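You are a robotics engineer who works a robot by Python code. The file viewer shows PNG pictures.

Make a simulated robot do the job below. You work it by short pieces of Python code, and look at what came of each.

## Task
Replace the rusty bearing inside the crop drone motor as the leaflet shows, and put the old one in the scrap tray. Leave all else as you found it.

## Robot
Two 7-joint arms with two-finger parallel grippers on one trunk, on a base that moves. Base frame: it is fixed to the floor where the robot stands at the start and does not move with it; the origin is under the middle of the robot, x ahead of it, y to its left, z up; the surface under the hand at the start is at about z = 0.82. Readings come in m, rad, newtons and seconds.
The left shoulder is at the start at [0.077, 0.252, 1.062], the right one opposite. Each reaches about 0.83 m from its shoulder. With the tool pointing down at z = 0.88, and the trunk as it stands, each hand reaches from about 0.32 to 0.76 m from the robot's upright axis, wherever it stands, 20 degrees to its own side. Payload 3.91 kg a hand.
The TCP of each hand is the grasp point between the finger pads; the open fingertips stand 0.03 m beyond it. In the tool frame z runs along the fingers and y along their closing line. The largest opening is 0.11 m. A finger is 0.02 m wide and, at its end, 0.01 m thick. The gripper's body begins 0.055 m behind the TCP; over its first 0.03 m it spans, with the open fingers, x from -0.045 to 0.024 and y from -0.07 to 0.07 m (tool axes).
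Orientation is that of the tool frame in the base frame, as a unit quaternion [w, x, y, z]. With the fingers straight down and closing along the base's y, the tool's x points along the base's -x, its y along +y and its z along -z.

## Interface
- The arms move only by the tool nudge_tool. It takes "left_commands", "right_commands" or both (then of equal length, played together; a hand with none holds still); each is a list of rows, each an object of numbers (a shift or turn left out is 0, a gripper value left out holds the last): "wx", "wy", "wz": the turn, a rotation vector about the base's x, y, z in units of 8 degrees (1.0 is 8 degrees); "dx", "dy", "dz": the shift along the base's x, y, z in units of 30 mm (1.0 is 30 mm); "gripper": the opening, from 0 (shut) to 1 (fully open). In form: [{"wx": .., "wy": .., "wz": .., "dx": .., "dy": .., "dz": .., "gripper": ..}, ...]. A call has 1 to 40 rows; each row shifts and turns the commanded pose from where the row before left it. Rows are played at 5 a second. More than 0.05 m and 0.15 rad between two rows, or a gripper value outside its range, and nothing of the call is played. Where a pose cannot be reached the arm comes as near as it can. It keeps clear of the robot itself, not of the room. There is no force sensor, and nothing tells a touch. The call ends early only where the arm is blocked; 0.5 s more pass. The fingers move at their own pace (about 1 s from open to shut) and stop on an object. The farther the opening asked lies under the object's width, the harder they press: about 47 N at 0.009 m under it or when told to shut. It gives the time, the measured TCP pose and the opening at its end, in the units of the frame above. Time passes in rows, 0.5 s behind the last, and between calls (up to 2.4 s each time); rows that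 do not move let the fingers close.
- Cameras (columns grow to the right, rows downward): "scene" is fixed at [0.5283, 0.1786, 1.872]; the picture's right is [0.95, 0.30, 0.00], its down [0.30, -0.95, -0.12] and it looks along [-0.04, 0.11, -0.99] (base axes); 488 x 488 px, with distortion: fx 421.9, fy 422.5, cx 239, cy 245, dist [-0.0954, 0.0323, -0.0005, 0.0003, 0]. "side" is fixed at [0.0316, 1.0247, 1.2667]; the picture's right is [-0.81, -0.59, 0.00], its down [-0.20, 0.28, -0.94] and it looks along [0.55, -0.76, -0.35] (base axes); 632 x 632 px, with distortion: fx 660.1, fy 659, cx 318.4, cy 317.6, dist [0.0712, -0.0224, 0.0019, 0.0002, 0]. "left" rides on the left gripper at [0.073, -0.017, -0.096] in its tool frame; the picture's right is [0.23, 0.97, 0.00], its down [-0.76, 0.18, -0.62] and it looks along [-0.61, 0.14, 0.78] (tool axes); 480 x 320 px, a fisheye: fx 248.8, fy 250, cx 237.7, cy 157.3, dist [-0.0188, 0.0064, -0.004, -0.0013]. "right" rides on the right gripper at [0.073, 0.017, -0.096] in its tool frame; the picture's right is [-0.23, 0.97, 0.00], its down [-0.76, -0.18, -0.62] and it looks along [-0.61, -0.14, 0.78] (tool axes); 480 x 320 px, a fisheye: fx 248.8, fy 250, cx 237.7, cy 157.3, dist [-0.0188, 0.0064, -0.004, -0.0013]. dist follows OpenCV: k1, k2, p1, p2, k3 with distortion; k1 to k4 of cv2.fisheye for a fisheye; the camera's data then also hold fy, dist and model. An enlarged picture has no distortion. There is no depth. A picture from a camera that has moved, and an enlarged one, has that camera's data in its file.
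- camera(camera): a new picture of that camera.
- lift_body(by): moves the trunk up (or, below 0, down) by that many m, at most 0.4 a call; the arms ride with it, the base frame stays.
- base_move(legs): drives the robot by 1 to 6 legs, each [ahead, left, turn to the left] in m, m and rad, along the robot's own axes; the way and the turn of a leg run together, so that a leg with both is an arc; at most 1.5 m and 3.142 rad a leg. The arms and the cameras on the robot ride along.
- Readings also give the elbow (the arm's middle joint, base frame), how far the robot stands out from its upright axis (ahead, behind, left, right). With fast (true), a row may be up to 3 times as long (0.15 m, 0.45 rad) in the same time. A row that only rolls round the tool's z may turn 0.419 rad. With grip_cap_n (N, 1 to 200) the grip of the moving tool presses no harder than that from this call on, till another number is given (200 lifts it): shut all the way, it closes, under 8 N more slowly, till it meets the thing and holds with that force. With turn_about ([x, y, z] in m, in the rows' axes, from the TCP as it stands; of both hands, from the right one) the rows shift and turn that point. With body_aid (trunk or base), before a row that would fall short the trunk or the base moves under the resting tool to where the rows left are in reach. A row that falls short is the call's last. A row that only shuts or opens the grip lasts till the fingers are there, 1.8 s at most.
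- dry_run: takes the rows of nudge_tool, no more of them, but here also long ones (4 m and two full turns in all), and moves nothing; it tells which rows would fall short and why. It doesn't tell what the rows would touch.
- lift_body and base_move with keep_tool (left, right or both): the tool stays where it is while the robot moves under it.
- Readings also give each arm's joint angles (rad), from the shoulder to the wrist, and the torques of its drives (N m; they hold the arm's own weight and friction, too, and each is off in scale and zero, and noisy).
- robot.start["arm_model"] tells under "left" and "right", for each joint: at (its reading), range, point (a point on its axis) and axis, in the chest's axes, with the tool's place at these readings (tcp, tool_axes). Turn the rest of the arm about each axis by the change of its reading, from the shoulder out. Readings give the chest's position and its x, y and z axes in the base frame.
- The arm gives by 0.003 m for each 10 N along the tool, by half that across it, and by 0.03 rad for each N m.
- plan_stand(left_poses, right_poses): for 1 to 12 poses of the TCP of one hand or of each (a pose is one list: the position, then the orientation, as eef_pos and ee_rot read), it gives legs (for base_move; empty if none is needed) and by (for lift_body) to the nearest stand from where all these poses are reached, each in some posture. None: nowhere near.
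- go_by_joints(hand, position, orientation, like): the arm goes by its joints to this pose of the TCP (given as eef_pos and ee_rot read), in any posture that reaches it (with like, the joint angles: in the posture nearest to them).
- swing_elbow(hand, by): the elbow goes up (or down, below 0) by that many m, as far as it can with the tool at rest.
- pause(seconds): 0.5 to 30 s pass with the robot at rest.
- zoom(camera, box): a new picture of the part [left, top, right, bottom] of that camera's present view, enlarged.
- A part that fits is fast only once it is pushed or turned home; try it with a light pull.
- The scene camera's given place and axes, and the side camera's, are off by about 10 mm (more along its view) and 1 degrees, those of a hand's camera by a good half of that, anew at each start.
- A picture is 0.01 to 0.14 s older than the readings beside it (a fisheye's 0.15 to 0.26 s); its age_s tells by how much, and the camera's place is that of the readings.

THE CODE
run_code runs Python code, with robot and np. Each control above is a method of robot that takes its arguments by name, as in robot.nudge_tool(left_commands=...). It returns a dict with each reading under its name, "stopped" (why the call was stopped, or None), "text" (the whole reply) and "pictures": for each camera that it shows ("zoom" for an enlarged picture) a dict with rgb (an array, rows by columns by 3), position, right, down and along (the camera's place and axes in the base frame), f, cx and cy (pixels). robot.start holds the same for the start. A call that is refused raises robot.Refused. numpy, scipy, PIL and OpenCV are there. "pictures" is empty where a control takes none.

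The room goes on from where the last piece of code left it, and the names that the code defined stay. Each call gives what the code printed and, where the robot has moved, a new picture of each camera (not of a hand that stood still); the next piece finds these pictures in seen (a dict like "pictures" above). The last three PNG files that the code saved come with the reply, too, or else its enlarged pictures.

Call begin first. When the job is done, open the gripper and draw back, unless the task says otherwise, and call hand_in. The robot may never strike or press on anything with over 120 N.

Request:
begin()

```text
The code runs in /workdir/runs/start0.
time: 0.0
left_eef_pos: [0.3744, 0.3412, 1.1026]
left_ee_rot: [0.0, -0.001, 1.0, -0.001]
left_width: 0.1099
left_joint angles: [0.421, 2.14, 0.604, 2.04, 2.264, -1.649, 0.717]
left_joint torques: [10.59, 6.26, 6.32, -3.88, -0.05, 0.05, -0.1]
left_elbow: [0.1296, 0.5245, 1.2498]
right_eef_pos: [0.4313, -0.0083, 1.1544]
right_ee_rot: [-0.001, 0.0, 1.0, 0.001]
right_width: 0.11
right_joint angles: [2.543, 0.159, -1.206, 1.468, 1.969, -2.011, 1.475]
right_joint torques: [10.97, 2.02, 8.22, -1.28, -0.34, -0.13, 0.0]
right_elbow: [0.377, -0.279, 1.2053]
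trunk travel left (down, up): [-0.325, 0.189]
robot x, y, heading: [0.0031, 0.0013, -0.002]
stands out: [0.482, 0.311, 0.604, 0.348]
chest position: [0.0597, 0.0006, 1.0723]
chest axes: [[0.8457, 0.0, -0.5337], [0.0, 1.0, 0.0], [0.5337, 0.0, 0.8457]]
at 0 s; pictures: scene, right, left, side
```

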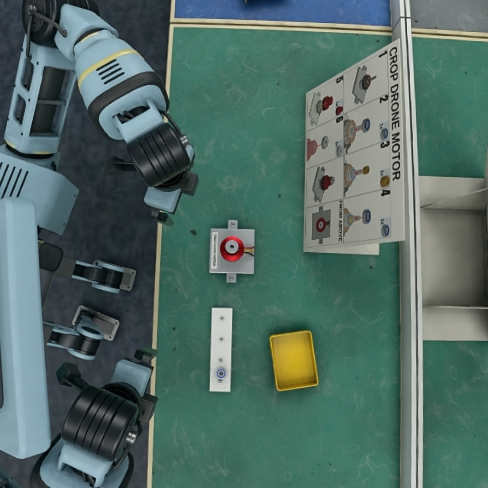

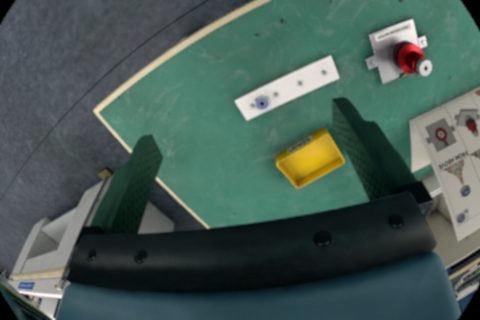

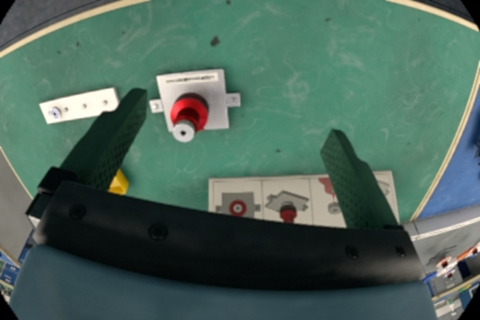

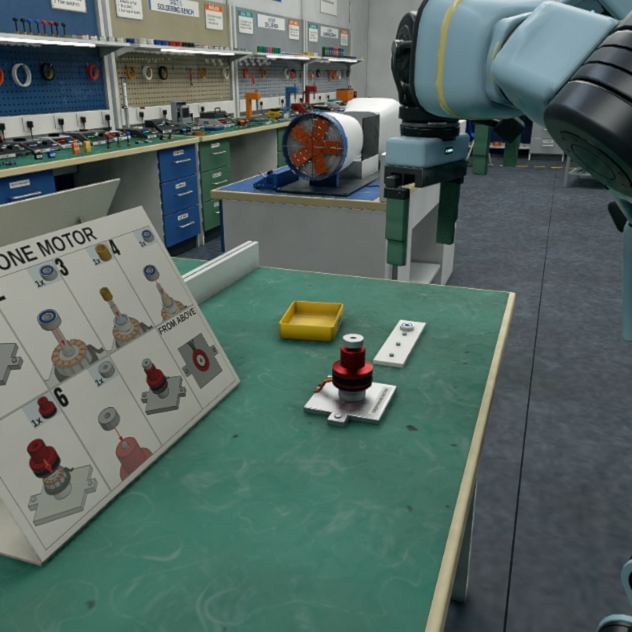

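```python
import os
from PIL import Image
print(robot.start.keys())
print(robot.start["arm_model"])
r=robot.zoom(camera="scene", box=[295,30,415,150])
print(r['text'])
p=r['pictures']['zoom']; print(p['rgb'].shape,{k:v for k,v in p.items() if k!='rgb'})
Image.fromarray(p['rgb']).rotate(90).save('a.png')
r=robot.zoom(camera="scene", box=[295,140,415,260])
Image.fromarray(r['pictures']['zoom']['rgb']).rotate(90).save('b.png')
r=robot.zoom(camera="side", box=[0,200,250,570])
Image.fromarray(r['pictures']['zoom']['rgb']).save('c.png')
```

```text
dict_keys(['stopped', 'text', 'time', 'left_eef_pos', 'left_ee_rot', 'left_width', 'left_joint angles', 'left_joint torques', 'left_elbow', 'right_eef_pos', 'right_ee_rot', 'right_width', 'right_joint angles', 'right_joint torques', 'right_elbow', 'trunk travel left (down, up)', 'robot x, y, heading', 'stands out', 'chest position', 'chest axes', 'pictures', 'arm_model'])
{'left': {'at': [0.42062, 2.13925, 0.60476, 2.03994, 2.26317, -1.64846, 0.71681], 'range': [[-1.15192, 2.96706], [-0.40143, 2.56563], [-2.56563, 2.56563], [0.03491, 2.51327], [-2.86234, 2.86234], [-2.00713, 2.00713], [-3.00197, 3.00197]], 'point': [[0.02, 0.182, 0.0], [0.02, 0.252, 0.0], [-0.0019, 0.3361, 0.0491], [-0.0365, 0.5233, 0.1867], [0.0236, 0.4774, 0.2563], [0.1479, 0.3408, 0.354], [0.1773, 0.3408, 0.3075]], 'axis': [[0.0, -1.0, 0.0], [0.9129, 0.0, 0.4083], [0.2197, -0.8428, -0.4914], [0.802, 0.4428, -0.4008], [-0.5947, 0.654, -0.4676], [-0.5544, -0.7548, -0.3506], [-0.5342, -0.0002, 0.8453]], 'slides': [False, False, False, False, False, False, False], 'tcp': [0.2494, 0.3408, 0.1934], 'tool_axes': [[-0.8453, -0.0014, -0.5342], [-0.0013, 1.0, -0.0006], [0.5342, 0.0002, -0.8453]]}, 'right': {'at': [2.54312, 0.1583, -1.20532, 1.46747, 1.96891, -2.0101, 1.47515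], 'range': [[-1.15192, 2.96706], [-0.40143, 2.56563], [-2.56563, 2.56563], [0.03491, 2.51327], [-2.86234, 2.86234], [-2.00713, 2.00713], [-3.00197, 3.00197]], 'point': [[0.02, -0.182, 0.0], [0.02, -0.252, 0.0], [0.0755, -0.2677, 0.0815], [0.1988, -0.2768, 0.2812], [0.2009, -0.1957, 0.3444], [0.1688, -0.0075, 0.4291], [0.1981, -0.0075, 0.3826]], 'axis': [[0.0, -1.0, 0.0], [0.8262, 0.0, -0.5633], [0.5563, -0.1576, 0.8159], [-0.8034, -0.3529, 0.4796], [-0.1538, 0.9011, 0.4053], [0.8417, -0.0953, 0.5315], [0.5339, -0.0004, -0.8456]], 'slides': [False, False, False, False, False, False, False], 'tcp': [0.2702, -0.0076, 0.2684], 'tool_axes': [[-0.8456, -0.0002, -0.5339], [0.0001, 1.0, -0.0004], [0.5339, -0.0004, -0.8456]]}}
3.83 times; it has an f, cx and cy of its own
(488, 488, 3) {'position': array([0.5283, 0.1786, 1.872 ]), 'right': array([0.9538, 0.3003, 0.    ]), 'down': array([ 0.2983, -0.9473, -0.1166]), 'along': array([-0.035 ,  0.1112, -0.9932]), 'f': 1616.7, 'cx': -213.9, 'cy': 853.5, 'age_s': 0.072}
at 0 s; pictures: a.png, b.png, c.png
```

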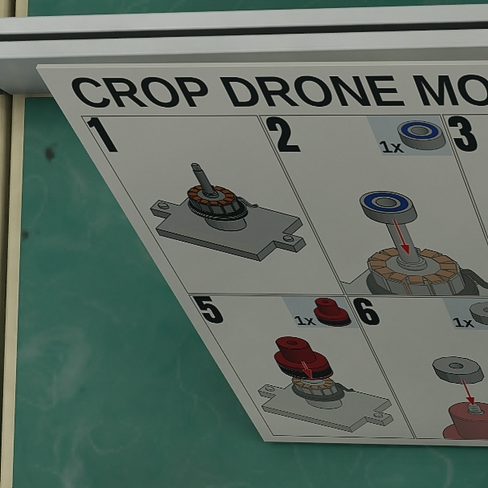

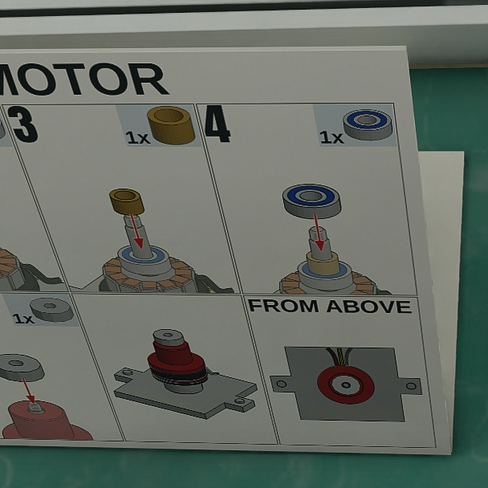

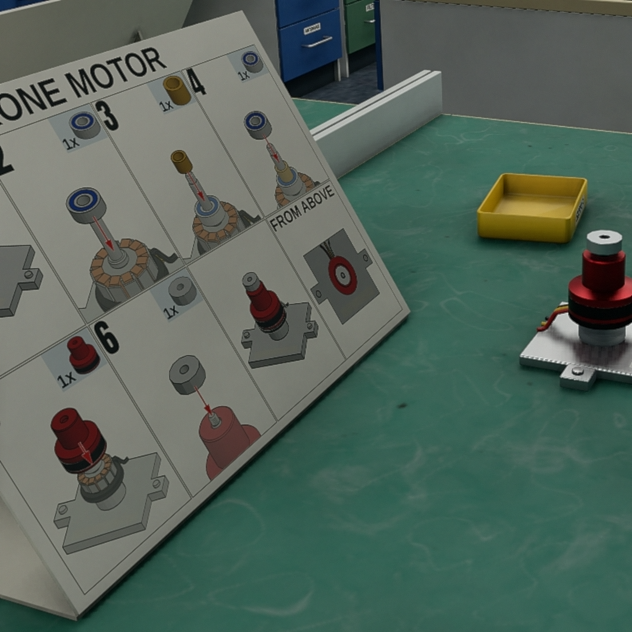

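```python
def Z(cam, box, name=None):
    r=robot.zoom(camera=cam, box=[int(b) for b in box]); p=r['pictures']['zoom']
    if name: Image.fromarray(p['rgb']).save(name)
    return p
zs1=Z("side",[300,320,410,430],'a.png')
zs2=Z("side",[350,290,456,396],'b.png')
zc1=Z("scene",[192,210,274,292],'c.png')
```

```text
at 0 s; pictures: a.png, b.png, c.png
```

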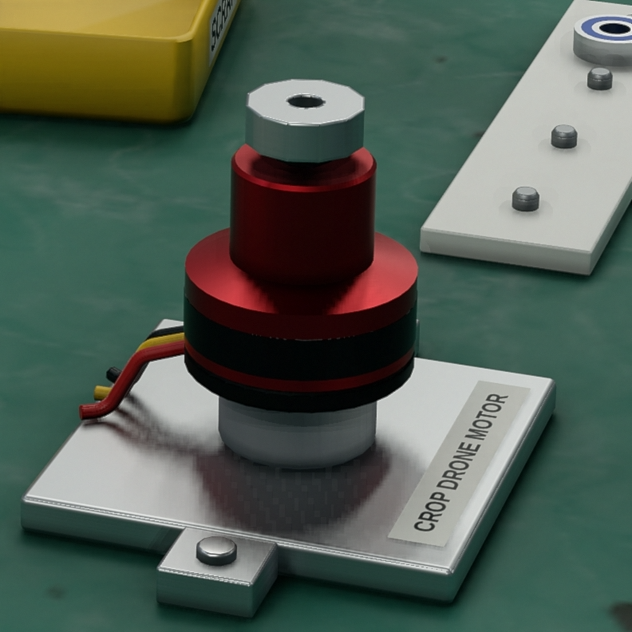

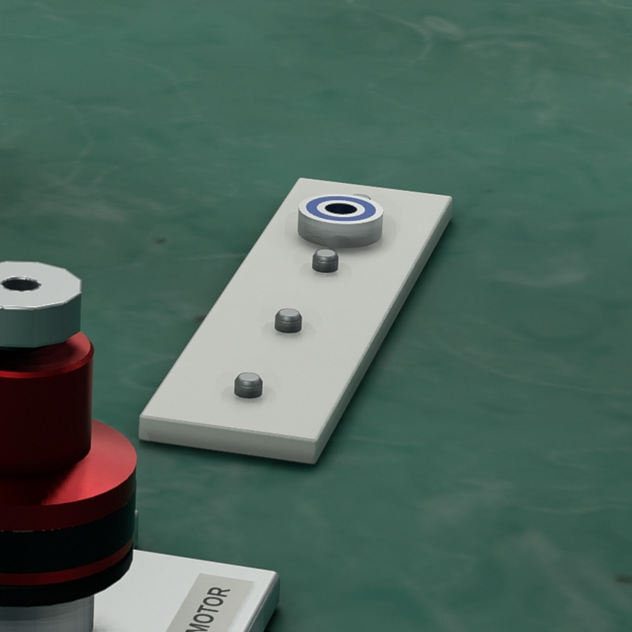

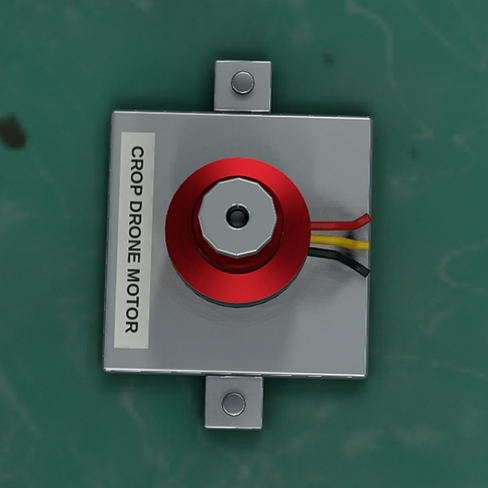

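```python
zc2=Z("scene",[175,303,267,395],'a.png')
p=Z("side",[70,330,180,490],'b.png')
p=Z("side",[20,230,180,390],'c.png')
```

```text
at 0 s; pictures: a.png, b.png, c.png
```

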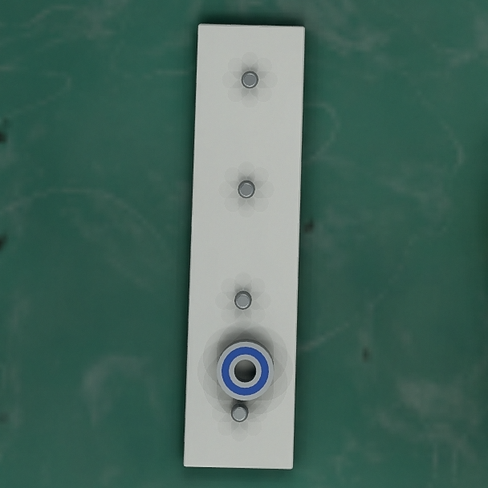

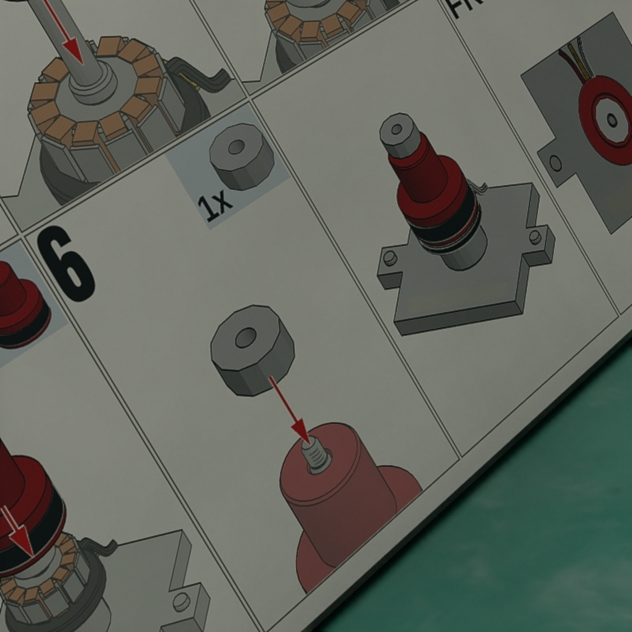

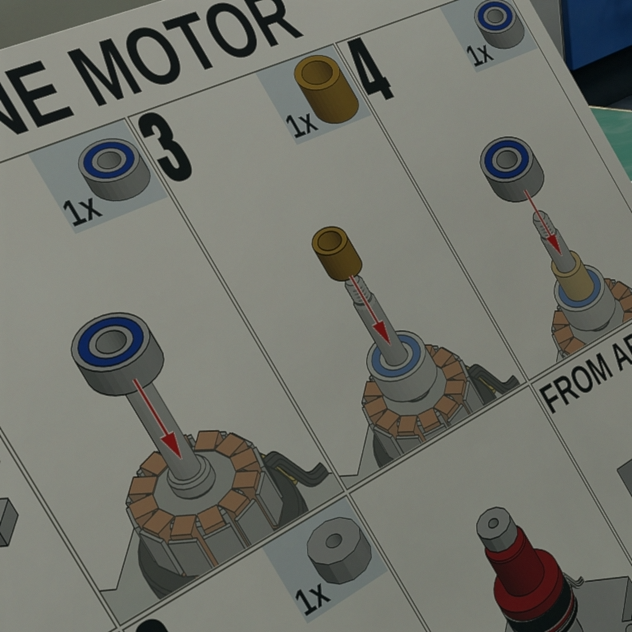

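```python
import cv2
from scipy.spatial.transform import Rotation as Rot
np.set_printoptions(precision=4, suppress=True)
def ray(p,u,v):
    d=p['right']*(u-p['cx'])/p['f']+p['down']*(v-p['cy'])/p['f']+p['along']
    return np.array(p['position']), d/np.linalg.norm(d)
def tri(rays):
    A=np.zeros((3,3));b=np.zeros(3)
    for o,d in rays:
        M=np.eye(3)-np.outer(d,d);A+=M;b+=M@o
    x=np.linalg.solve(A,b)
    return x,[float(np.linalg.norm(np.cross(x-o,d))) for o,d in rays]
def onz(p,u,v,z):
    o,d=ray(p,u,v);return o+d*(z-o[2])/d[2]
print('nut',tri([ray(zc1,237,216),ray(zs1,305,101)]))
print('screw L',tri([ray(zc1,242,82),ray(zs1,216,547)]))
print('plate c',tri([ray(zc1,111,112),ray(zs1,455,572)]))
print('plate c',tri([ray(zc1,371,117),ray(zs1,22,499)]))
print('plate c',tri([ray(zc1,104,371),ray(zs1,556,379)]))
for a,b in [((250,79),(248,379)),((246,189),(288,314)),((243,299),(325,255)),((245,370),(340,208)),((239,413),(361,197)),((199,25),(316,441)),((304,27),(139,417)),((184,466),(453,197)),((292,467),(301,179))]:
    print(tri([ray(zc2,*a),ray(zs2,*b)]))
for k,p in robot.start['pictures'].items(): print(k,{a:b for a,b in p.items() if a!='rgb'})
```

```text
nut (array([0.4902, 0.2845, 0.9138]), [0.012209509459635889, 0.012209509459635982])
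screw L (array([0.4708, 0.3493, 0.8244]), [0.012790179433673358, 0.012790179433673375])
plate c (array([0.4217, 0.3203, 0.821 ]), [0.012692132463929385, 0.012692132463929426])
plate c (array([0.5269, 0.3523, 0.8207]), [0.012622220028041527, 0.012622220028041461])
plate c (array([0.4532, 0.215 , 0.8211]), [0.013137296830232183, 0.013137296830232209])
(array([0.5177, 0.1179, 0.8241]), [0.013895426005194687, 0.013895426005194703])
(array([0.5318, 0.0691, 0.8242]), [0.01431958292401985, 0.014319582924019627])
(array([0.546 , 0.0207, 0.8241]), [0.014451278716590748, 0.014451278716590764])
(array([ 0.5568, -0.0088,  0.8279]), [0.014705873879664261, 0.014705873879664315])
(array([ 0.5601, -0.0287,  0.8248]), [0.014644242496039248, 0.014644242496039303])
(array([0.4867, 0.1342, 0.8192]), [0.013769790585077435, 0.013769790585077496])
(array([0.5346, 0.1487, 0.8188]), [0.013977492599175193, 0.013977492599175183])
(array([ 0.5434, -0.0602,  0.8191]), [0.01481675324672683, 0.014816753246726903])
(array([ 0.591 , -0.0456,  0.8188]), [0.014568064745149507, 0.014568064745149559])
scene {'position': array([0.5283, 0.1786, 1.872 ]), 'right': array([0.9538, 0.3003, 0.    ]), 'down': array([ 0.2983, -0.9473, -0.1166]), 'along': array([-0.035 ,  0.1112, -0.9932]), 'f': 421.9, 'cx': 239.0, 'cy': 245.0, 'fy': 422.5, 'dist': array([-0.0954,  0.0323, -0.0005,  0.0003,  0.    ]), 'model': 'radial', 'age_s': 0.072}
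right {'position': array([0.3602, 0.0092, 1.2509]), 'right': array([0.227 , 0.9739, 0.0008]), 'down': array([ 0.7621, -0.178 ,  0.6225]), 'along': array([ 0.6064, -0.1407, -0.7827]), 'f': 248.8, 'cx': 237.7, 'cy': 157.3, 'fy': 250.0, 'dist': array([-0.0188,  0.0064, -0.004 , -0.0013]), 'model': 'fisheye', 'age_s': 0.174}
left {'position': array([0.3014, 0.3232, 1.1981]), 'right': array([-0.2289,  0.9734, -0.0001]), 'down': array([0.7608, 0.1789, 0.6238]), 'along': array([ 0.6073,  0.1427, -0.7816]), 'f': 248.8, 'cx': 237.7, 'cy': 157.3, 'fy': 250.0, 'dist': array([-0.0188,  0.0064, -0.004 , -0.0013]), 'model': 'fisheye', 'age_s': 0.209}
side {'position': array([0.0316, 1.0247, 1.2667]), 'right': array([-0.8108, -0.5853,  0.    ]), 'down': array([-0.2036,  0.282 , -0.9376]), 'along': array([ 0.5488, -0.7602, -0.3478]), 'f': 660.1, 'cx': 318.4, 'cy': 317.6, 'fy': 659.0, 'dist': array([ 0.0712, -0.0224,  0.0019,  0.0002,  0.    ]), 'model': 'radial', 'age_s': 0.083}
at 0 s; pictures: none, as the robot has not moved
```

```python
import pickle,time
S=dict(robot.start)
def q2R(q): return Rot.from_quat([q[1],q[2],q[3],q[0]])
def R2q(R):
    q=R.as_quat(); return [q[3],q[0],q[1],q[2]]
RD=q2R([0,0,1,0])
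def down(yaw=0,pitch=0,roll=0):
    return Rot.from_euler('z',yaw,degrees=True)*Rot.from_euler('y',pitch,degrees=True)*Rot.from_euler('x',roll,degrees=True)*RD
def pose(h): return np.array(S[h+'_eef_pos']), q2R(S[h+'_ee_rot'])
def upd(r):
    global S
    for k,v in r.items():
        if k not in('pictures',): S[k]=v
    if r.get('stopped'): print('STOPPED:',r['stopped'])
    return r
def show(h='left'):
    p,R=pose(h); e=(R*RD.inv()).as_euler('ZYX',degrees=True)
    print(h,'t',S['time'],'pos',p,'ypr',np.round(e,2),'w',S[h+'_width'],'q',np.array(S[h+'_joint angles']),'tau',np.array(S[h+'_joint torques']))
def mkrows(dp,rv,step=0.02,rstep=0.1,g=None):
    n=int(max(1,np.ceil(np.linalg.norm(dp)/step-1e-9),np.ceil(np.linalg.norm(rv)/rstep-1e-9)))
    d=np.array(dp)/n/0.03; w=np.array(rv)/n/np.radians(8)
    row=dict(dx=float(d[0]),dy=float(d[1]),dz=float(d[2]),wx=float(w[0]),wy=float(w[1]),wz=float(w[2]))
    if g is not None: row['gripper']=float(g)
    return [dict(row) for _ in range(n)]
def play(h,rows,**kw):
    r=None
    for i in range(0,len(rows),40):
        r=upd(robot.nudge_tool(**{h+'_commands':rows[i:i+40]},**kw))
        if r.get('stopped'): break
    return r
def rows_to(h,pos,R=None,**kw):
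    p,R0=pose(h)
    rv=np.zeros(3) if R is None else (R*R0.inv()).as_rotvec()
    return mkrows(np.array(pos)-p,rv,**kw)
def goto(h,pos,R=None,step=0.02,rstep=0.1,g=None,**kw):
    return play(h,rows_to(h,pos,R,step=step,rstep=rstep,g=g),**kw)
r=goto('left',[0.46,0.285,1.0],down(0))
print(r['text']); show()
```

```text
time: 2.1
left_eef_pos: [0.4566, 0.2837, 1.0018]
left_ee_rot: [0.0, -0.001, 1.0, 0.0]
left_width: 0.1099
left_joint angles: [0.031, 2.365, 0.63, 1.974, 2.175, -1.278, 0.764]
left_joint torques: [16.77, 3.46, 6.56, -3.45, -0.16, 0.15, -0.09]
left_elbow: [0.2227, 0.4734, 1.2666]
right_eef_pos: [0.4313, -0.0083, 1.1544]
right_ee_rot: [-0.001, 0.0, 1.0, 0.001]
right_width: 0.11
right_joint angles: [2.543, 0.159, -1.206, 1.468, 1.969, -2.011, 1.475]
right_joint torques: [10.93, 2.03, 8.21, -1.21, -0.28, -0.07, -0.05]
right_elbow: [0.377, -0.279, 1.2053]
left joints allow a turn about the tool's z of: [3.84, -2.269]
trunk travel left (down, up): [-0.325, 0.189]
robot x, y, heading: [0.0031, 0.0013, -0.002]
stands out: [0.51, 0.311, 0.553, 0.348]
chest position: [0.0597, 0.0005, 1.0723]
chest axes: [[0.8457, 0.0001, -0.5336], [0.0, 1.0, 0.0001], [0.5336, 0.0, 0.8457]]
left t 2.1 pos [0.4566 0.2837 1.0018] ypr [0.11 0.   0.  ] w 0.1099 q [ 0.031  2.365  0.63   1.974  2.175 -1.278  0.764] tau [16.77  3.46  6.56 -3.45 -0.16  0.15 -0.09]
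at 2 s; pictures: scene, left, side
```

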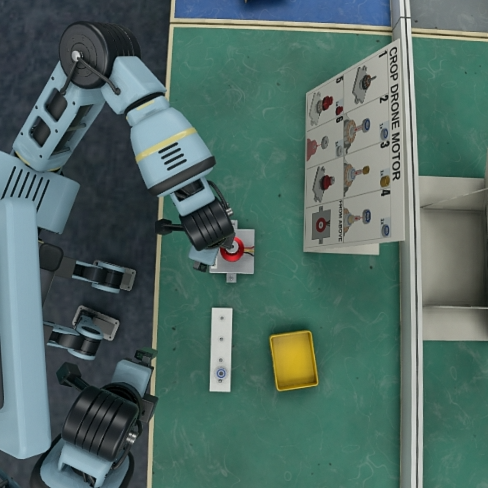

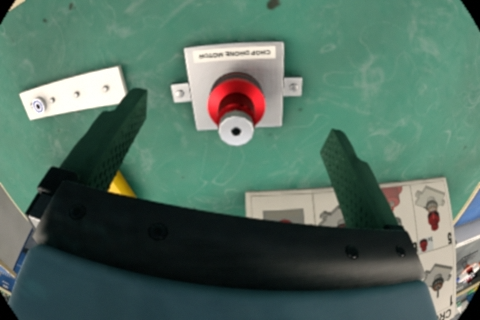

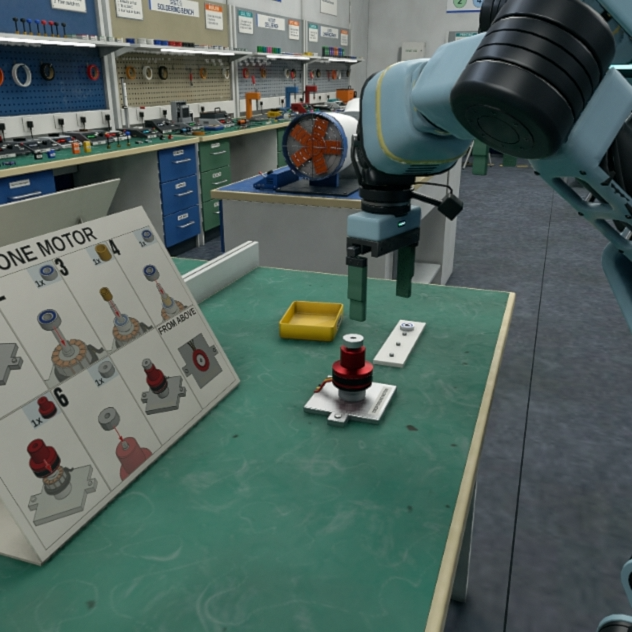

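```python
r=upd(robot.pause(seconds=1)); show()
r=goto('left',[0.46,0.285,1.0],down(0)); show()
r=upd(robot.pause(seconds=1)); show()
p=Z('left',[160,30,320,160],'a.png'); print(p['rgb'].shape,{k:v for k,v in p.items() if k!='rgb'})
r=robot.camera(camera='left'); p=r['pictures']['left'];print({k:v for k,v in p.items() if k!='rgb'}); print(r['text'])
p=Z('left',[0,50,140,140],'b.png'); print(p['rgb'].shape,{k:v for k,v in p.items() if k!='rgb'})
```

```text
left t 3.1 pos [0.4563 0.284  1.002 ] ypr [ 0.11  0.   -0.11] w 0.1099 q [ 0.033  2.363  0.63   1.974  2.175 -1.278  0.764] tau [16.17  3.42  6.56 -3.87 -0.02  0.07 -0.1 ]
left t 3.7 pos [0.4619 0.2863 1.0014] ypr [ 0.11  0.   -0.11] w 0.1099 q [ 0.019  2.367  0.628  1.957  2.173 -1.276  0.752] tau [16.61  3.96  6.55 -3.81 -0.13  0.13 -0.09]
left t 4.7 pos [0.4617 0.2862 1.0014] ypr [ 0.11  0.   -0.11] w 0.1099 q [ 0.021  2.367  0.628  1.958  2.173 -1.274  0.754] tau [16.65  3.77  6.38 -3.6  -0.02  0.06 -0.13]
(480, 480, 3) {'position': array([0.3897, 0.2692, 1.0964]), 'right': array([-0.2293,  0.9733,  0.0012]), 'down': array([0.7598, 0.1783, 0.6252]), 'along': array([ 0.6084,  0.1442, -0.7805]), 'f': 648.7, 'cx': 232.2, 'cy': 426.7, 'age_s': 0.209}
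{'position': array([0.3897, 0.2692, 1.0964]), 'right': array([-0.2293,  0.9733,  0.0012]), 'down': array([0.7598, 0.1783, 0.6252]), 'along': array([ 0.6084,  0.1442, -0.7805]), 'f': 248.8, 'cx': 237.7, 'cy': 157.3, 'fy': 250.0, 'dist': array([-0.0188,  0.0064, -0.004 , -0.0013]), 'model': 'fisheye', 'age_s': 0.209}
taken
(480, 480, 3) {'position': array([0.3897, 0.2692, 1.0964]), 'right': array([-0.2293,  0.9733,  0.0012]), 'down': array([0.7598, 0.1783, 0.6252]), 'along': array([ 0.6084,  0.1442, -0.7805]), 'f': 383.5, 'cx': 639.4, 'cy': 397.5, 'age_s': 0.209}
at 5 s; pictures: scene, left, side, a.png, b.png
```

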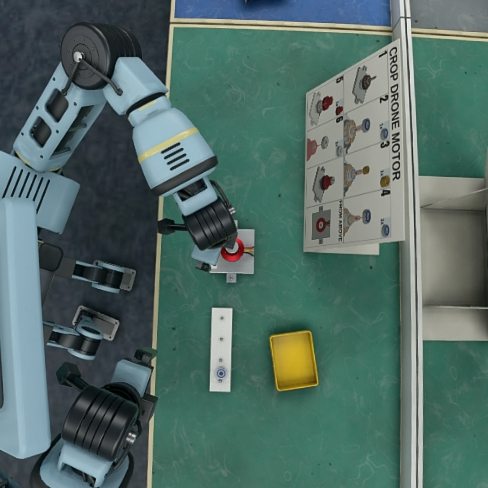

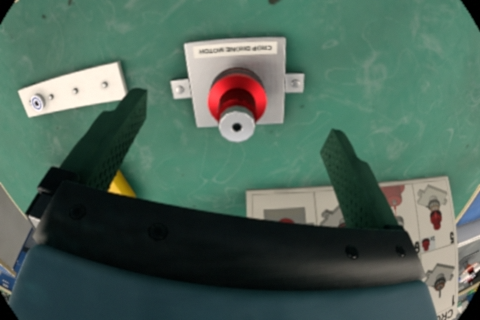

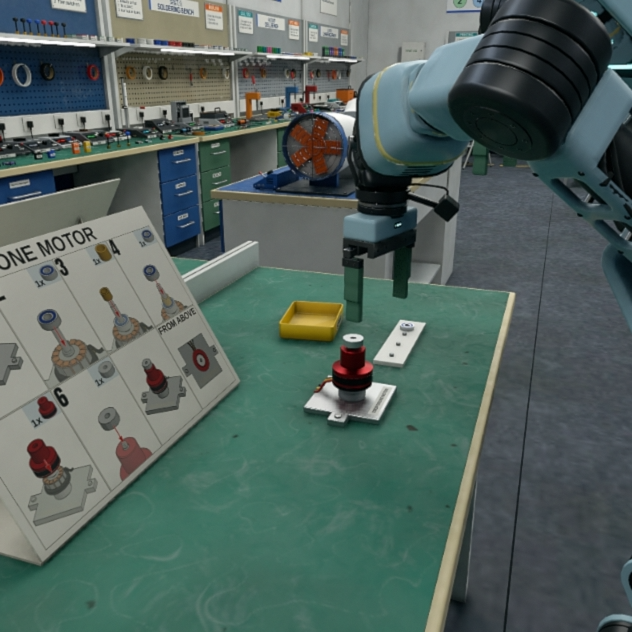

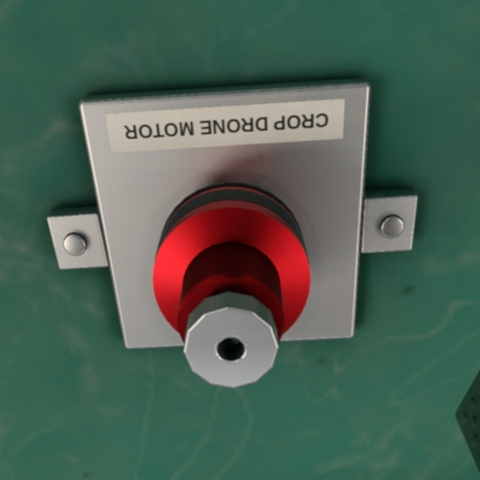

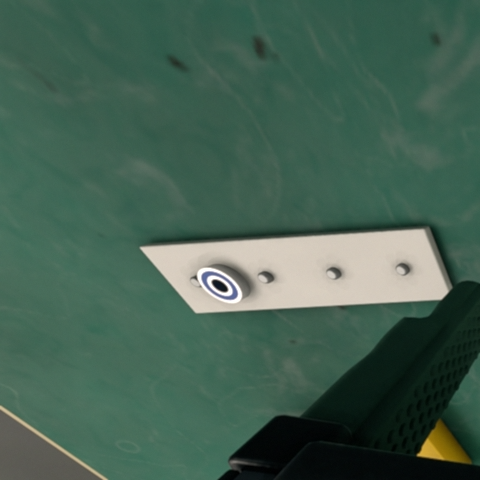

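```python
def nud(h,dp=(0,0,0),rv=(0,0,0),step=0.02,rstep=0.1,g=None,**kw):
    return play(h,mkrows(np.array(dp,float),np.array(rv,float),step,rstep,g),**kw)
p0,_=pose('left'); c=np.zeros(3)
for d in [(0,0,0),(1,0,0),(1,0,0),(-1,0,0),(-1,0,0),(-1,0,0),(-1,0,0),(0,1,0),(0,1,0),(0,-1,0),(0,-1,0),(0,0,1),(0,0,1),(0,0,-1),(0,0,-1),(0,0,20),(0,0,-20),(0,0,0),(20,0,0),(-20,0,0),(0,0,0)]:
    c+=d; nud('left',np.array(d)/1000); p,R=pose('left')
    print(d,c,np.round((p-p0)*1000,1),np.round((p-p0)*1000-c,1),np.round((R*RD.inv()).as_rotvec()*1000,1),S['time'])
```

```text
(0, 0, 0) [0. 0. 0.] [0. 0. 0.] [0. 0. 0.] [-2.  0.  2.] 5.0
(1, 0, 0) [1. 0. 0.] [ 2.6 -1.7  0.2] [ 1.6 -1.7  0.2] [-2.  0.  2.] 5.5
(1, 0, 0) [2. 0. 0.] [ 1.6 -0.5 -3.1] [-0.4 -0.5 -3.1] [-2. -2.  2.] 5.9
(-1, 0, 0) [1. 0. 0.] [ 2.6  0.4 -2.1] [ 1.6  0.4 -2.1] [-2.  0.  2.] 6.4
(-1, 0, 0) [0. 0. 0.] [ 0.4  1.5 -3.2] [ 0.4  1.5 -3.2] [-2.  0.  2.] 6.9
(-1, 0, 0) [-1.  0.  0.] [ 0.4  1.5 -3.2] [ 1.4  1.5 -3.2] [-2.  0.  2.] 7.2
(-1, 0, 0) [-2.  0.  0.] [-1.4  1.5 -3.8] [ 0.6  1.5 -3.8] [-2.  0.  2.] 7.8
(0, 1, 0) [-2.  1.  0.] [-1.3  1.2 -3. ] [ 0.7  0.2 -3. ] [-2. -2.  2.] 8.5
(0, 1, 0) [-2.  2.  0.] [-1.   2.5 -3.8] [ 1.   0.5 -3.8] [-2.  0.  2.] 8.9
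(0, -1, 0) [-2.  1.  0.] [-0.6  2.4 -3.2] [ 1.4  1.4 -3.2] [-2.  0.  2.] 9.3
(0, -1, 0) [-2.  0.  0.] [ 0.8  0.3 -2. ] [ 2.8  0.3 -2. ] [-2.  0.  2.] 9.7
(0, 0, 1) [-2.  0.  1.] [-1.8  0.3 -1.1] [ 0.2  0.3 -2.1] [-2. -2.  2.] 10.3
(0, 0, 1) [-2.  0.  2.] [-0.2  1.  -0.7] [ 1.8  1.  -2.7] [-2.  0.  2.] 10.9
(0, 0, -1) [-2.  0.  1.] [-0.9 -0.1 -2.3] [ 1.1 -0.1 -3.3] [-2. -2.  2.] 11.5
(0, 0, -1) [-2.  0.  0.] [-1.  -0.9 -3.2] [ 1.  -0.9 -3.2] [-2.  0.  2.] 12.1
(0, 0, 20) [-2.  0. 20.] [-1.5 -0.4 17. ] [ 0.5 -0.4 -3. ] [-2.  0.  2.] 12.8
(0, 0, -20) [-2.  0.  0.] [-0.2  1.1 -2.4] [ 1.8  1.1 -2.4] [-2.  0.  2.] 13.4
(0, 0, 0) [-2.  0.  0.] [-0.6  1.1 -2. ] [ 1.4  1.1 -2. ] [-2.  0.  2.] 13.7
(20, 0, 0) [18.  0.  0.] [18.   0.5 -1.7] [ 0.   0.5 -1.7] [-2.  0.  2.] 14.4
(-20, 0, 0) [-2.  0.  0.] [-2.5 -1.1 -0.8] [-0.5 -1.1 -0.8] [-2. -2.  2.] 15.0
(0, 0, 0) [-2.  0.  0.] [-2.2 -1.  -0.8] [-0.2 -1.  -0.8] [-2. -2.  2.] 15.3
at 15 s; pictures: scene, left, side
```

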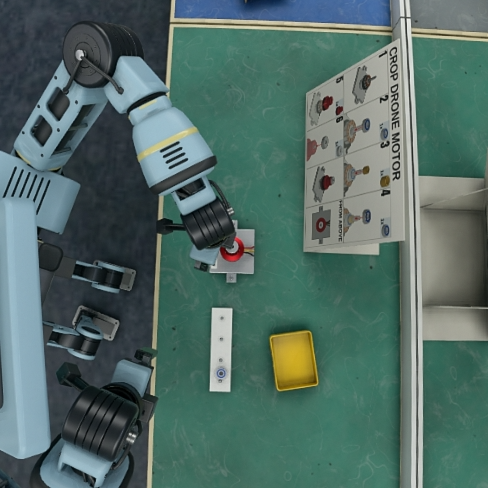

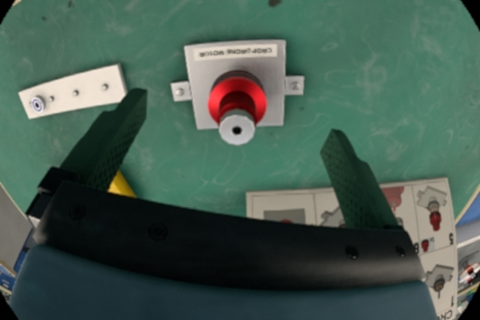

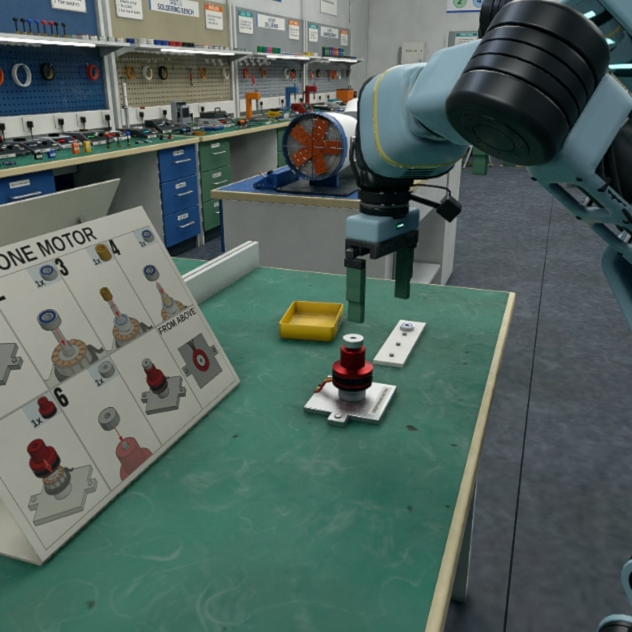

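```python
CMD={'left':[np.array([0.4605,0.2865,0.9991]), Rot.from_rotvec([-0.002,-0.0005,0.002])*RD],'right':[pose('right')[0],pose('right')[1]]}
LOG={'left':[],'right':[]}
def play(h,rows,**kw):
    r=None
    for i in range(0,len(rows),40):
        ch=rows[i:i+40]
        r=upd(robot.nudge_tool(**{h+'_commands':ch},**kw))
        for row in ch:
            CMD[h][0]=CMD[h][0]+0.03*np.array([row.get('dx',0),row.get('dy',0),row.get('dz',0)])
            CMD[h][1]=Rot.from_rotvec(np.radians(8)*np.array([row.get('wx',0),row.get('wy',0),row.get('wz',0)]))*CMD[h][1]
        p,R=pose(h)
        LOG[h].append((CMD[h][0].copy(),CMD[h][1],p,R,np.array(S[h+'_joint torques']),np.array(S[h+'_joint angles'])))
        if r.get('stopped'): print(r['text']); break
    return r
def rows_to(h,pos,R=None,**kw):
    p,R0=CMD[h]
    rv=np.zeros(3) if R is None else (R*R0.inv()).as_rotvec()
    return mkrows(np.array(pos)-p,rv,**kw)
def err(h):
    p,R=pose(h); return np.round((p-CMD[h][0])*1000,1), np.round((R*CMD[h][1].inv()).as_rotvec()*1000,1)
def show(h='left'):
    p,R=pose(h); e=(CMD[h][1]*RD.inv()).as_euler('ZYX',degrees=True)
    print(h,'t',S['time'],'cmd',CMD[h][0],'ypr',np.round(e,2),'err',*err(h),'w',S[h+'_width'],'\n   q',np.array(S[h+'_joint angles']),'tau',np.array(S[h+'_joint torques']))
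def gray(p): return cv2.cvtColor(p['rgb'],cv2.COLOR_RGB2GRAY).astype(np.float32)
box=[197,60,277,140]
ref=Z('left',box,'a.png'); print(ref['f'])
def shift(a,b,roi):
    x0,y0,x1,y1=roi
    m=cv2.matchTemplate(gray(b),gray(a)[y0:y1,x0:x1],cv2.TM_CCOEFF_NORMED)
    _,mx,_,(x,y)=cv2.minMaxLoc(m)
    def sp(a,b,c): return 0.5*(a-c)/(a-2*b+c)
    try:
        return np.array([x+sp(*m[y,x-1:x+2])-x0,y+sp(*m[y-1:y+2,x])-y0]),mx
    except Exception: return np.array([x-x0,y-y0]),mx
c=np.zeros(3)
for d in [(0,0,0),(0,1,0),(0,1,0),(0,-1,0),(0,-1,0),(0,-.3,0),(0,-.3,0),(0,.6,0),(1,0,0),(-1,0,0),(0,0,20),(0,0,-20),(0,0,0),(0,30,0),(0,-30,0),(0,0,0),(0,-30,0),(0,30,0),(0,0,0)]:
    c+=d; nud('left',np.array(d)/1000); b=Z('left',box)
    print(d,c,err('left')[0],shift(ref,b,(180,370,290,450)))
```

```text
1386.9
(0, 0, 0) [0. 0. 0.] [-0.8 -1.4  1.4] (array([-1.5314,  1.287 ], dtype=float32), 0.9968484044075012)
(0, 1, 0) [0. 1. 0.] [-0.1 -2.5 -0.3] (array([-0.8979,  0.5095], dtype=float32), 0.9978412389755249)
(0, 1, 0) [0. 2. 0.] [ 0.4 -0.2 -0.5] (array([-8.3997, -1.5466], dtype=float32), 0.9958103895187378)
(0, -1, 0) [0. 1. 0.] [ 1.7 -0.8 -1.1] (array([-11.7346,  -1.2454], dtype=float32), 0.9977909922599792)
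(0, -1, 0) [0. 0. 0.] [ 1.7  0.2 -1.1] (array([-4.8559, -8.1311], dtype=float32), 0.997291088104248)
(0, -0.3, 0) [ 0.  -0.3  0. ] [ 1.8 -0.9 -1.4] (array([-1.9946, -7.1238], dtype=float32), 0.9977797269821167)
(0, -0.3, 0) [ 0.  -0.6  0. ] [ 0.1 -0.3  0.3] (array([ 1.5762, -3.4163], dtype=float32), 0.9939261078834534)
(0, 0.6, 0) [0. 0. 0.] [ 0.7 -0.6  0.6] (array([ 1.775 , -2.6505], dtype=float32), 0.9957199096679688)
(1, 0, 0) [1. 0. 0.] [ 1.4 -1.5  0. ] (array([ 2.1342, -2.1848], dtype=float32), 0.9976116418838501)
(-1, 0, 0) [0. 0. 0.] [ 2.3 -1.5  0. ] (array([ 1.376 , -9.2779], dtype=float32), 0.9940356612205505)
(0, 0, 20) [ 0.  0. 20.] [ 2.5 -1.   0.1] (array([  3.0236, -78.7429], dtype=float32), 0.9767052531242371)
(0, 0, -20) [0. 0. 0.] [ 1.2 -1.1 -0.2] (array([  9.2831, -31.0486], dtype=float32), 0.996203601360321)
(0, 0, 0) [0. 0. 0.] [ 0.8 -1.3  0. ] (array([ 9.4969, -8.1338], dtype=float32), 0.9941577315330505)
(0, 30, 0) [ 0. 30.  0.] [ 1.  -0.5 -1.8] (array([ 166.0491, -222.5665], dtype=float32), 0.6717246770858765)
(0, -30, 0) [0. 0. 0.] [-0.3 -1.5  0.6] (array([-9.7686, -0.222 ], dtype=float32), 0.9983735084533691)
(0, 0, 0) [0. 0. 0.] [-0.8 -1.1 -0.4] (array([-2.3584,  1.7055], dtype=float32), 0.9972898960113525)
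(0, -30, 0) [  0. -30.   0.] [ 0.6 -0.3 -0.6] (array([187,  30]), 0.9775425791740417)
(0, 30, 0) [0. 0. 0.] [ 0.2 -0.9 -0.4] (array([ 1.5169, -0.0657], dtype=float32), 0.9966118931770325)
(0, 0, 0) [0. 0. 0.] [ 0.2 -1.1 -0.3] (array([-2.6263, -4.845 ], dtype=float32), 0.9968525171279907)
at 25 s; pictures: scene, side, a.png
```

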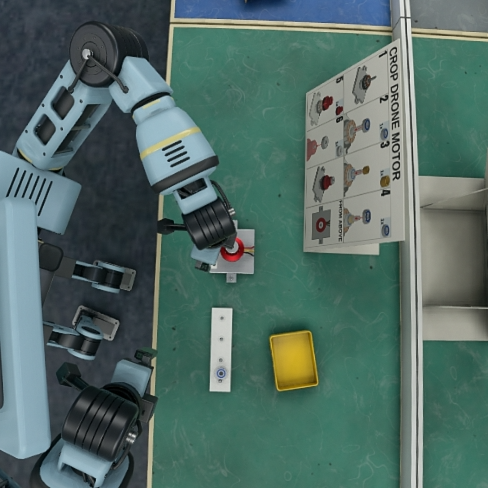

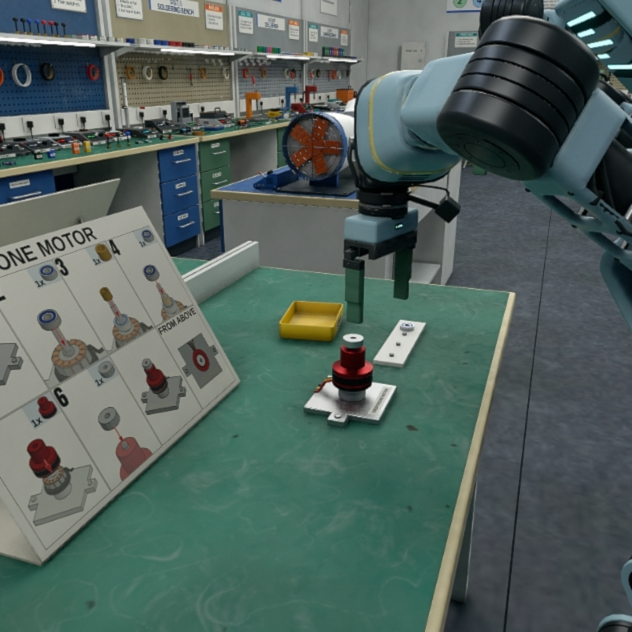

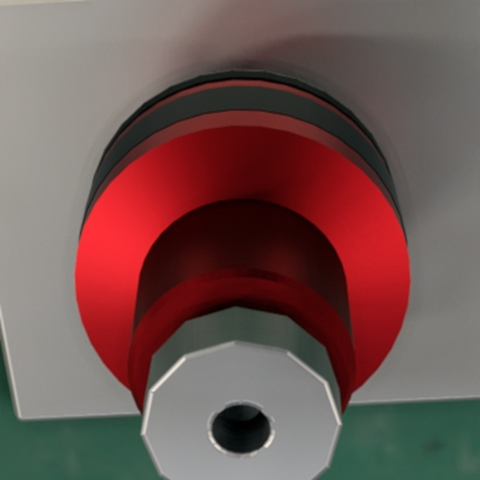

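```python
def proj(p,X):
    d=np.asarray(X)-p['position']; z=d@p['along']
    return np.stack([p['cx']+p['f']*(d@p['right'])/z,p['cy']+p['f']*(d@p['down'])/z],-1)
def rest(t=0.6): return upd(robot.pause(seconds=t))
rest(1)
ref=Z('left',box); s0,_=shift(ref,ref,(180,370,290,450)); 
X=onz(ref,240,427,0.912); print(X)
c=np.zeros(3)
for d in [None,(0,0,0),None,(0,1,0),None,(0,1,0),(0,-1,0),(0,-1,0),(0,-.3,0),(0,-.3,0),(0,.6,0),(1,0,0),(-1,0,0),(0,0,5),(0,0,-5),(0,0,0),(0,10,0),(0,-10,0),None,(0,-10,0),(0,10,0),None]:
    if d is not None: c+=d; nud('left',np.array(d)/1000)
    rest(1); b=Z('left',box)
    s=shift(ref,b,(180,370,290,450))[0]; pr=proj(b,X)-proj(ref,X)
    b2=dict(ref); b2['position']=ref['position']+c/1000; pc=proj(b2,X)-proj(ref,X)
    print(d,c,*err('left'),'img',np.round(s,1),'img-read',np.round(s-pr,1),'img-cmd',np.round(s-pc,1), S['left_elbow'])
```

```text
[0.5028 0.2952 0.912 ]
None [0. 0. 0.] [ 0.2 -1.3 -0.3] [-0.   0.5 -0. ] img [ 0.1 -0.2] img-read [-0.1  0.3] img-cmd [ 0.1 -0.2] [0.2324, 0.4821, 1.2484]
(0, 0, 0) [0. 0. 0.] [ 0.1 -1.3 -0.3] [-0.   0.5 -0. ] img [-0.1 -0.2] img-read [-0.2 -0. ] img-cmd [-0.1 -0.2] [0.2324, 0.4821, 1.2484]
None [0. 0. 0.] [ 0.1 -1.3 -0.3] [-0.   0.5 -0. ] img [ 0.  -0.2] img-read [-0.1  0. ] img-cmd [ 0.  -0.2] [0.2324, 0.4821, 1.2484]
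(0, 1, 0) [0. 1. 0.] [ 1.  -1.   0.4] [-0.   0.5 -0. ] img [-7.4 -5.2] img-read [-3.  -5.7] img-cmd [-1.2 -4. ] [0.2327, 0.4822, 1.2475]
None [0. 1. 0.] [ 1.  -1.   0.5] [-0.   0.5 -0. ] img [-7.3 -5.4] img-read [-2.8 -5.8] img-cmd [-1.  -4.2] [0.2327, 0.4822, 1.2475]
(0, 1, 0) [0. 2. 0.] [1.4 0.  0.3] [-0.   0.5 -0. ] img [-14.2  -5. ] img-read [5.5 5.9] img-cmd [-1.7 -2.5] [0.2324, 0.4804, 1.2483]
(0, -1, 0) [0. 1. 0.] [ 0.7 -0.7 -0.7] [-0.   0.5 -0. ] img [-7.5 -5.2] img-read [ 6.8 -6.6] img-cmd [-1.2 -3.9] [0.2296, 0.4839, 1.2476]
(0, -1, 0) [0. 0. 0.] [ 1.3 -1.3 -0.3] [-0.   0.5 -0. ] img [-0.6 -5.5] img-read [ 6.2 -5. ] img-cmd [-0.6 -5.5] [0.2306, 0.4864, 1.249]
(0, -0.3, 0) [ 0.  -0.3  0. ] [ 1.4 -0.8 -1.6] [-0.   0.5 -0. ] img [ 6.2 -5.8] img-read [ 9.7 -2.5] img-cmd [ 4.3 -6.2] [0.2355, 0.4826, 1.25]
(0, -0.3, 0) [ 0.  -0.6  0. ] [ 1.5 -0.2 -0.6] [-0.   0.5 -0. ] img [ 6.  -2.1] img-read [ 3.9 -5.9] img-cmd [ 2.2 -2.8] [0.2355, 0.4826, 1.25]
(0, 0.6, 0) [0. 0. 0.] [ 0.7 -1.4  0.1] [-0.   0.5 -0. ] img [ 6.4 -0.1] img-read [  8.5 -12.8] img-cmd [ 6.4 -0.1] [0.2317, 0.4834, 1.249]
(1, 0, 0) [1. 0. 0.] [ 0.5 -1.6 -1.6] [-0.   0.5 -0. ] img [ 5.9 -2. ] img-read [  2.7 -13.8] img-cmd [4.5 3.3] [0.2287, 0.4812, 1.2489]
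(-1, 0, 0) [0. 0. 0.] [ 0.5 -0.3 -0.7] [-0.   0.5 -0. ] img [-0.9 -1.7] img-read [  8.9 -12.1] img-cmd [-0.9 -1.7] [0.2306, 0.4831, 1.2469]
(0, 0, 5) [0. 0. 5.] [ 0.3 -0.3  0.8] [-0.   0.5 -0. ] img [  0.1 -23.8] img-read [ 0.6 -4.1] img-cmd [ 0.  -6.8] [0.2319, 0.4834, 1.2477]
(0, 0, -5) [0. 0. 0.] [ 0.8 -1.1 -0.8] [-0.   0.5 -0. ] img [ 0.6 -5.7] img-read [ 0.5 -1.6] img-cmd [ 0.6 -5.7] [0.229, 0.4836, 1.2485]
(0, 0, 0) [0. 0. 0.] [ 0.8 -1.2 -0.8] [-0.   0.5 -0. ] img [ 0.7 -5.4] img-read [ 0.6 -1.4] img-cmd [ 0.7 -5.4] [0.229, 0.4836, 1.2485]
(0, 10, 0) [ 0. 10.  0.] [-0.1 -1.  -0.3] [-0.   0.5 -0. ] img [-65.  -14.5] img-read [ -2.5 -11.1] img-cmd [-2.1 -1.9] [0.2283, 0.4871, 1.2451]
(0, -10, 0) [0. 0. 0.] [ 2.   0.  -0.3] [-0.   0.5 -0. ] img [ 3.4 -3. ] img-read [ 5.  -7.6] img-cmd [ 3.4 -3. ] [0.2294, 0.4796, 1.2464]
None [0. 0. 0.] [ 2.  -0.1 -0.3] [-0.   0.5 -0. ] img [ 3.5 -2.6] img-read [ 5.2 -7.4] img-cmd [ 3.5 -2.6] [0.2294, 0.4796, 1.2464]
(0, -10, 0) [  0. -10.   0.] [ 1.1 -1.  -0.9] [-0.   0.5 -0. ] img [70.9 15.1] img-read [ 17.1 -12.9] img-cmd [8.8 2.6] [0.2365, 0.4783, 1.253]
(0, 10, 0) [0. 0. 0.] [-0.9 -0.9 -1. ] [-0.   0.5 -0. ] img [ 0.  -1.6] img-read [ 2.1 -5.1] img-cmd [ 0.  -1.6] [0.2312, 0.4815, 1.2489]
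None [0. 0. 0.] [-0.8 -0.9 -1. ] [-0.   0.5 -0. ] img [ 0.3 -1.5] img-read [ 2.4 -5.3] img-cmd [ 0.3 -1.5] [0.2312, 0.4815, 1.2489]
at 57 s; pictures: scene, side, 139_zoom.png, 142_zoom.png, 144_zoom.png
```

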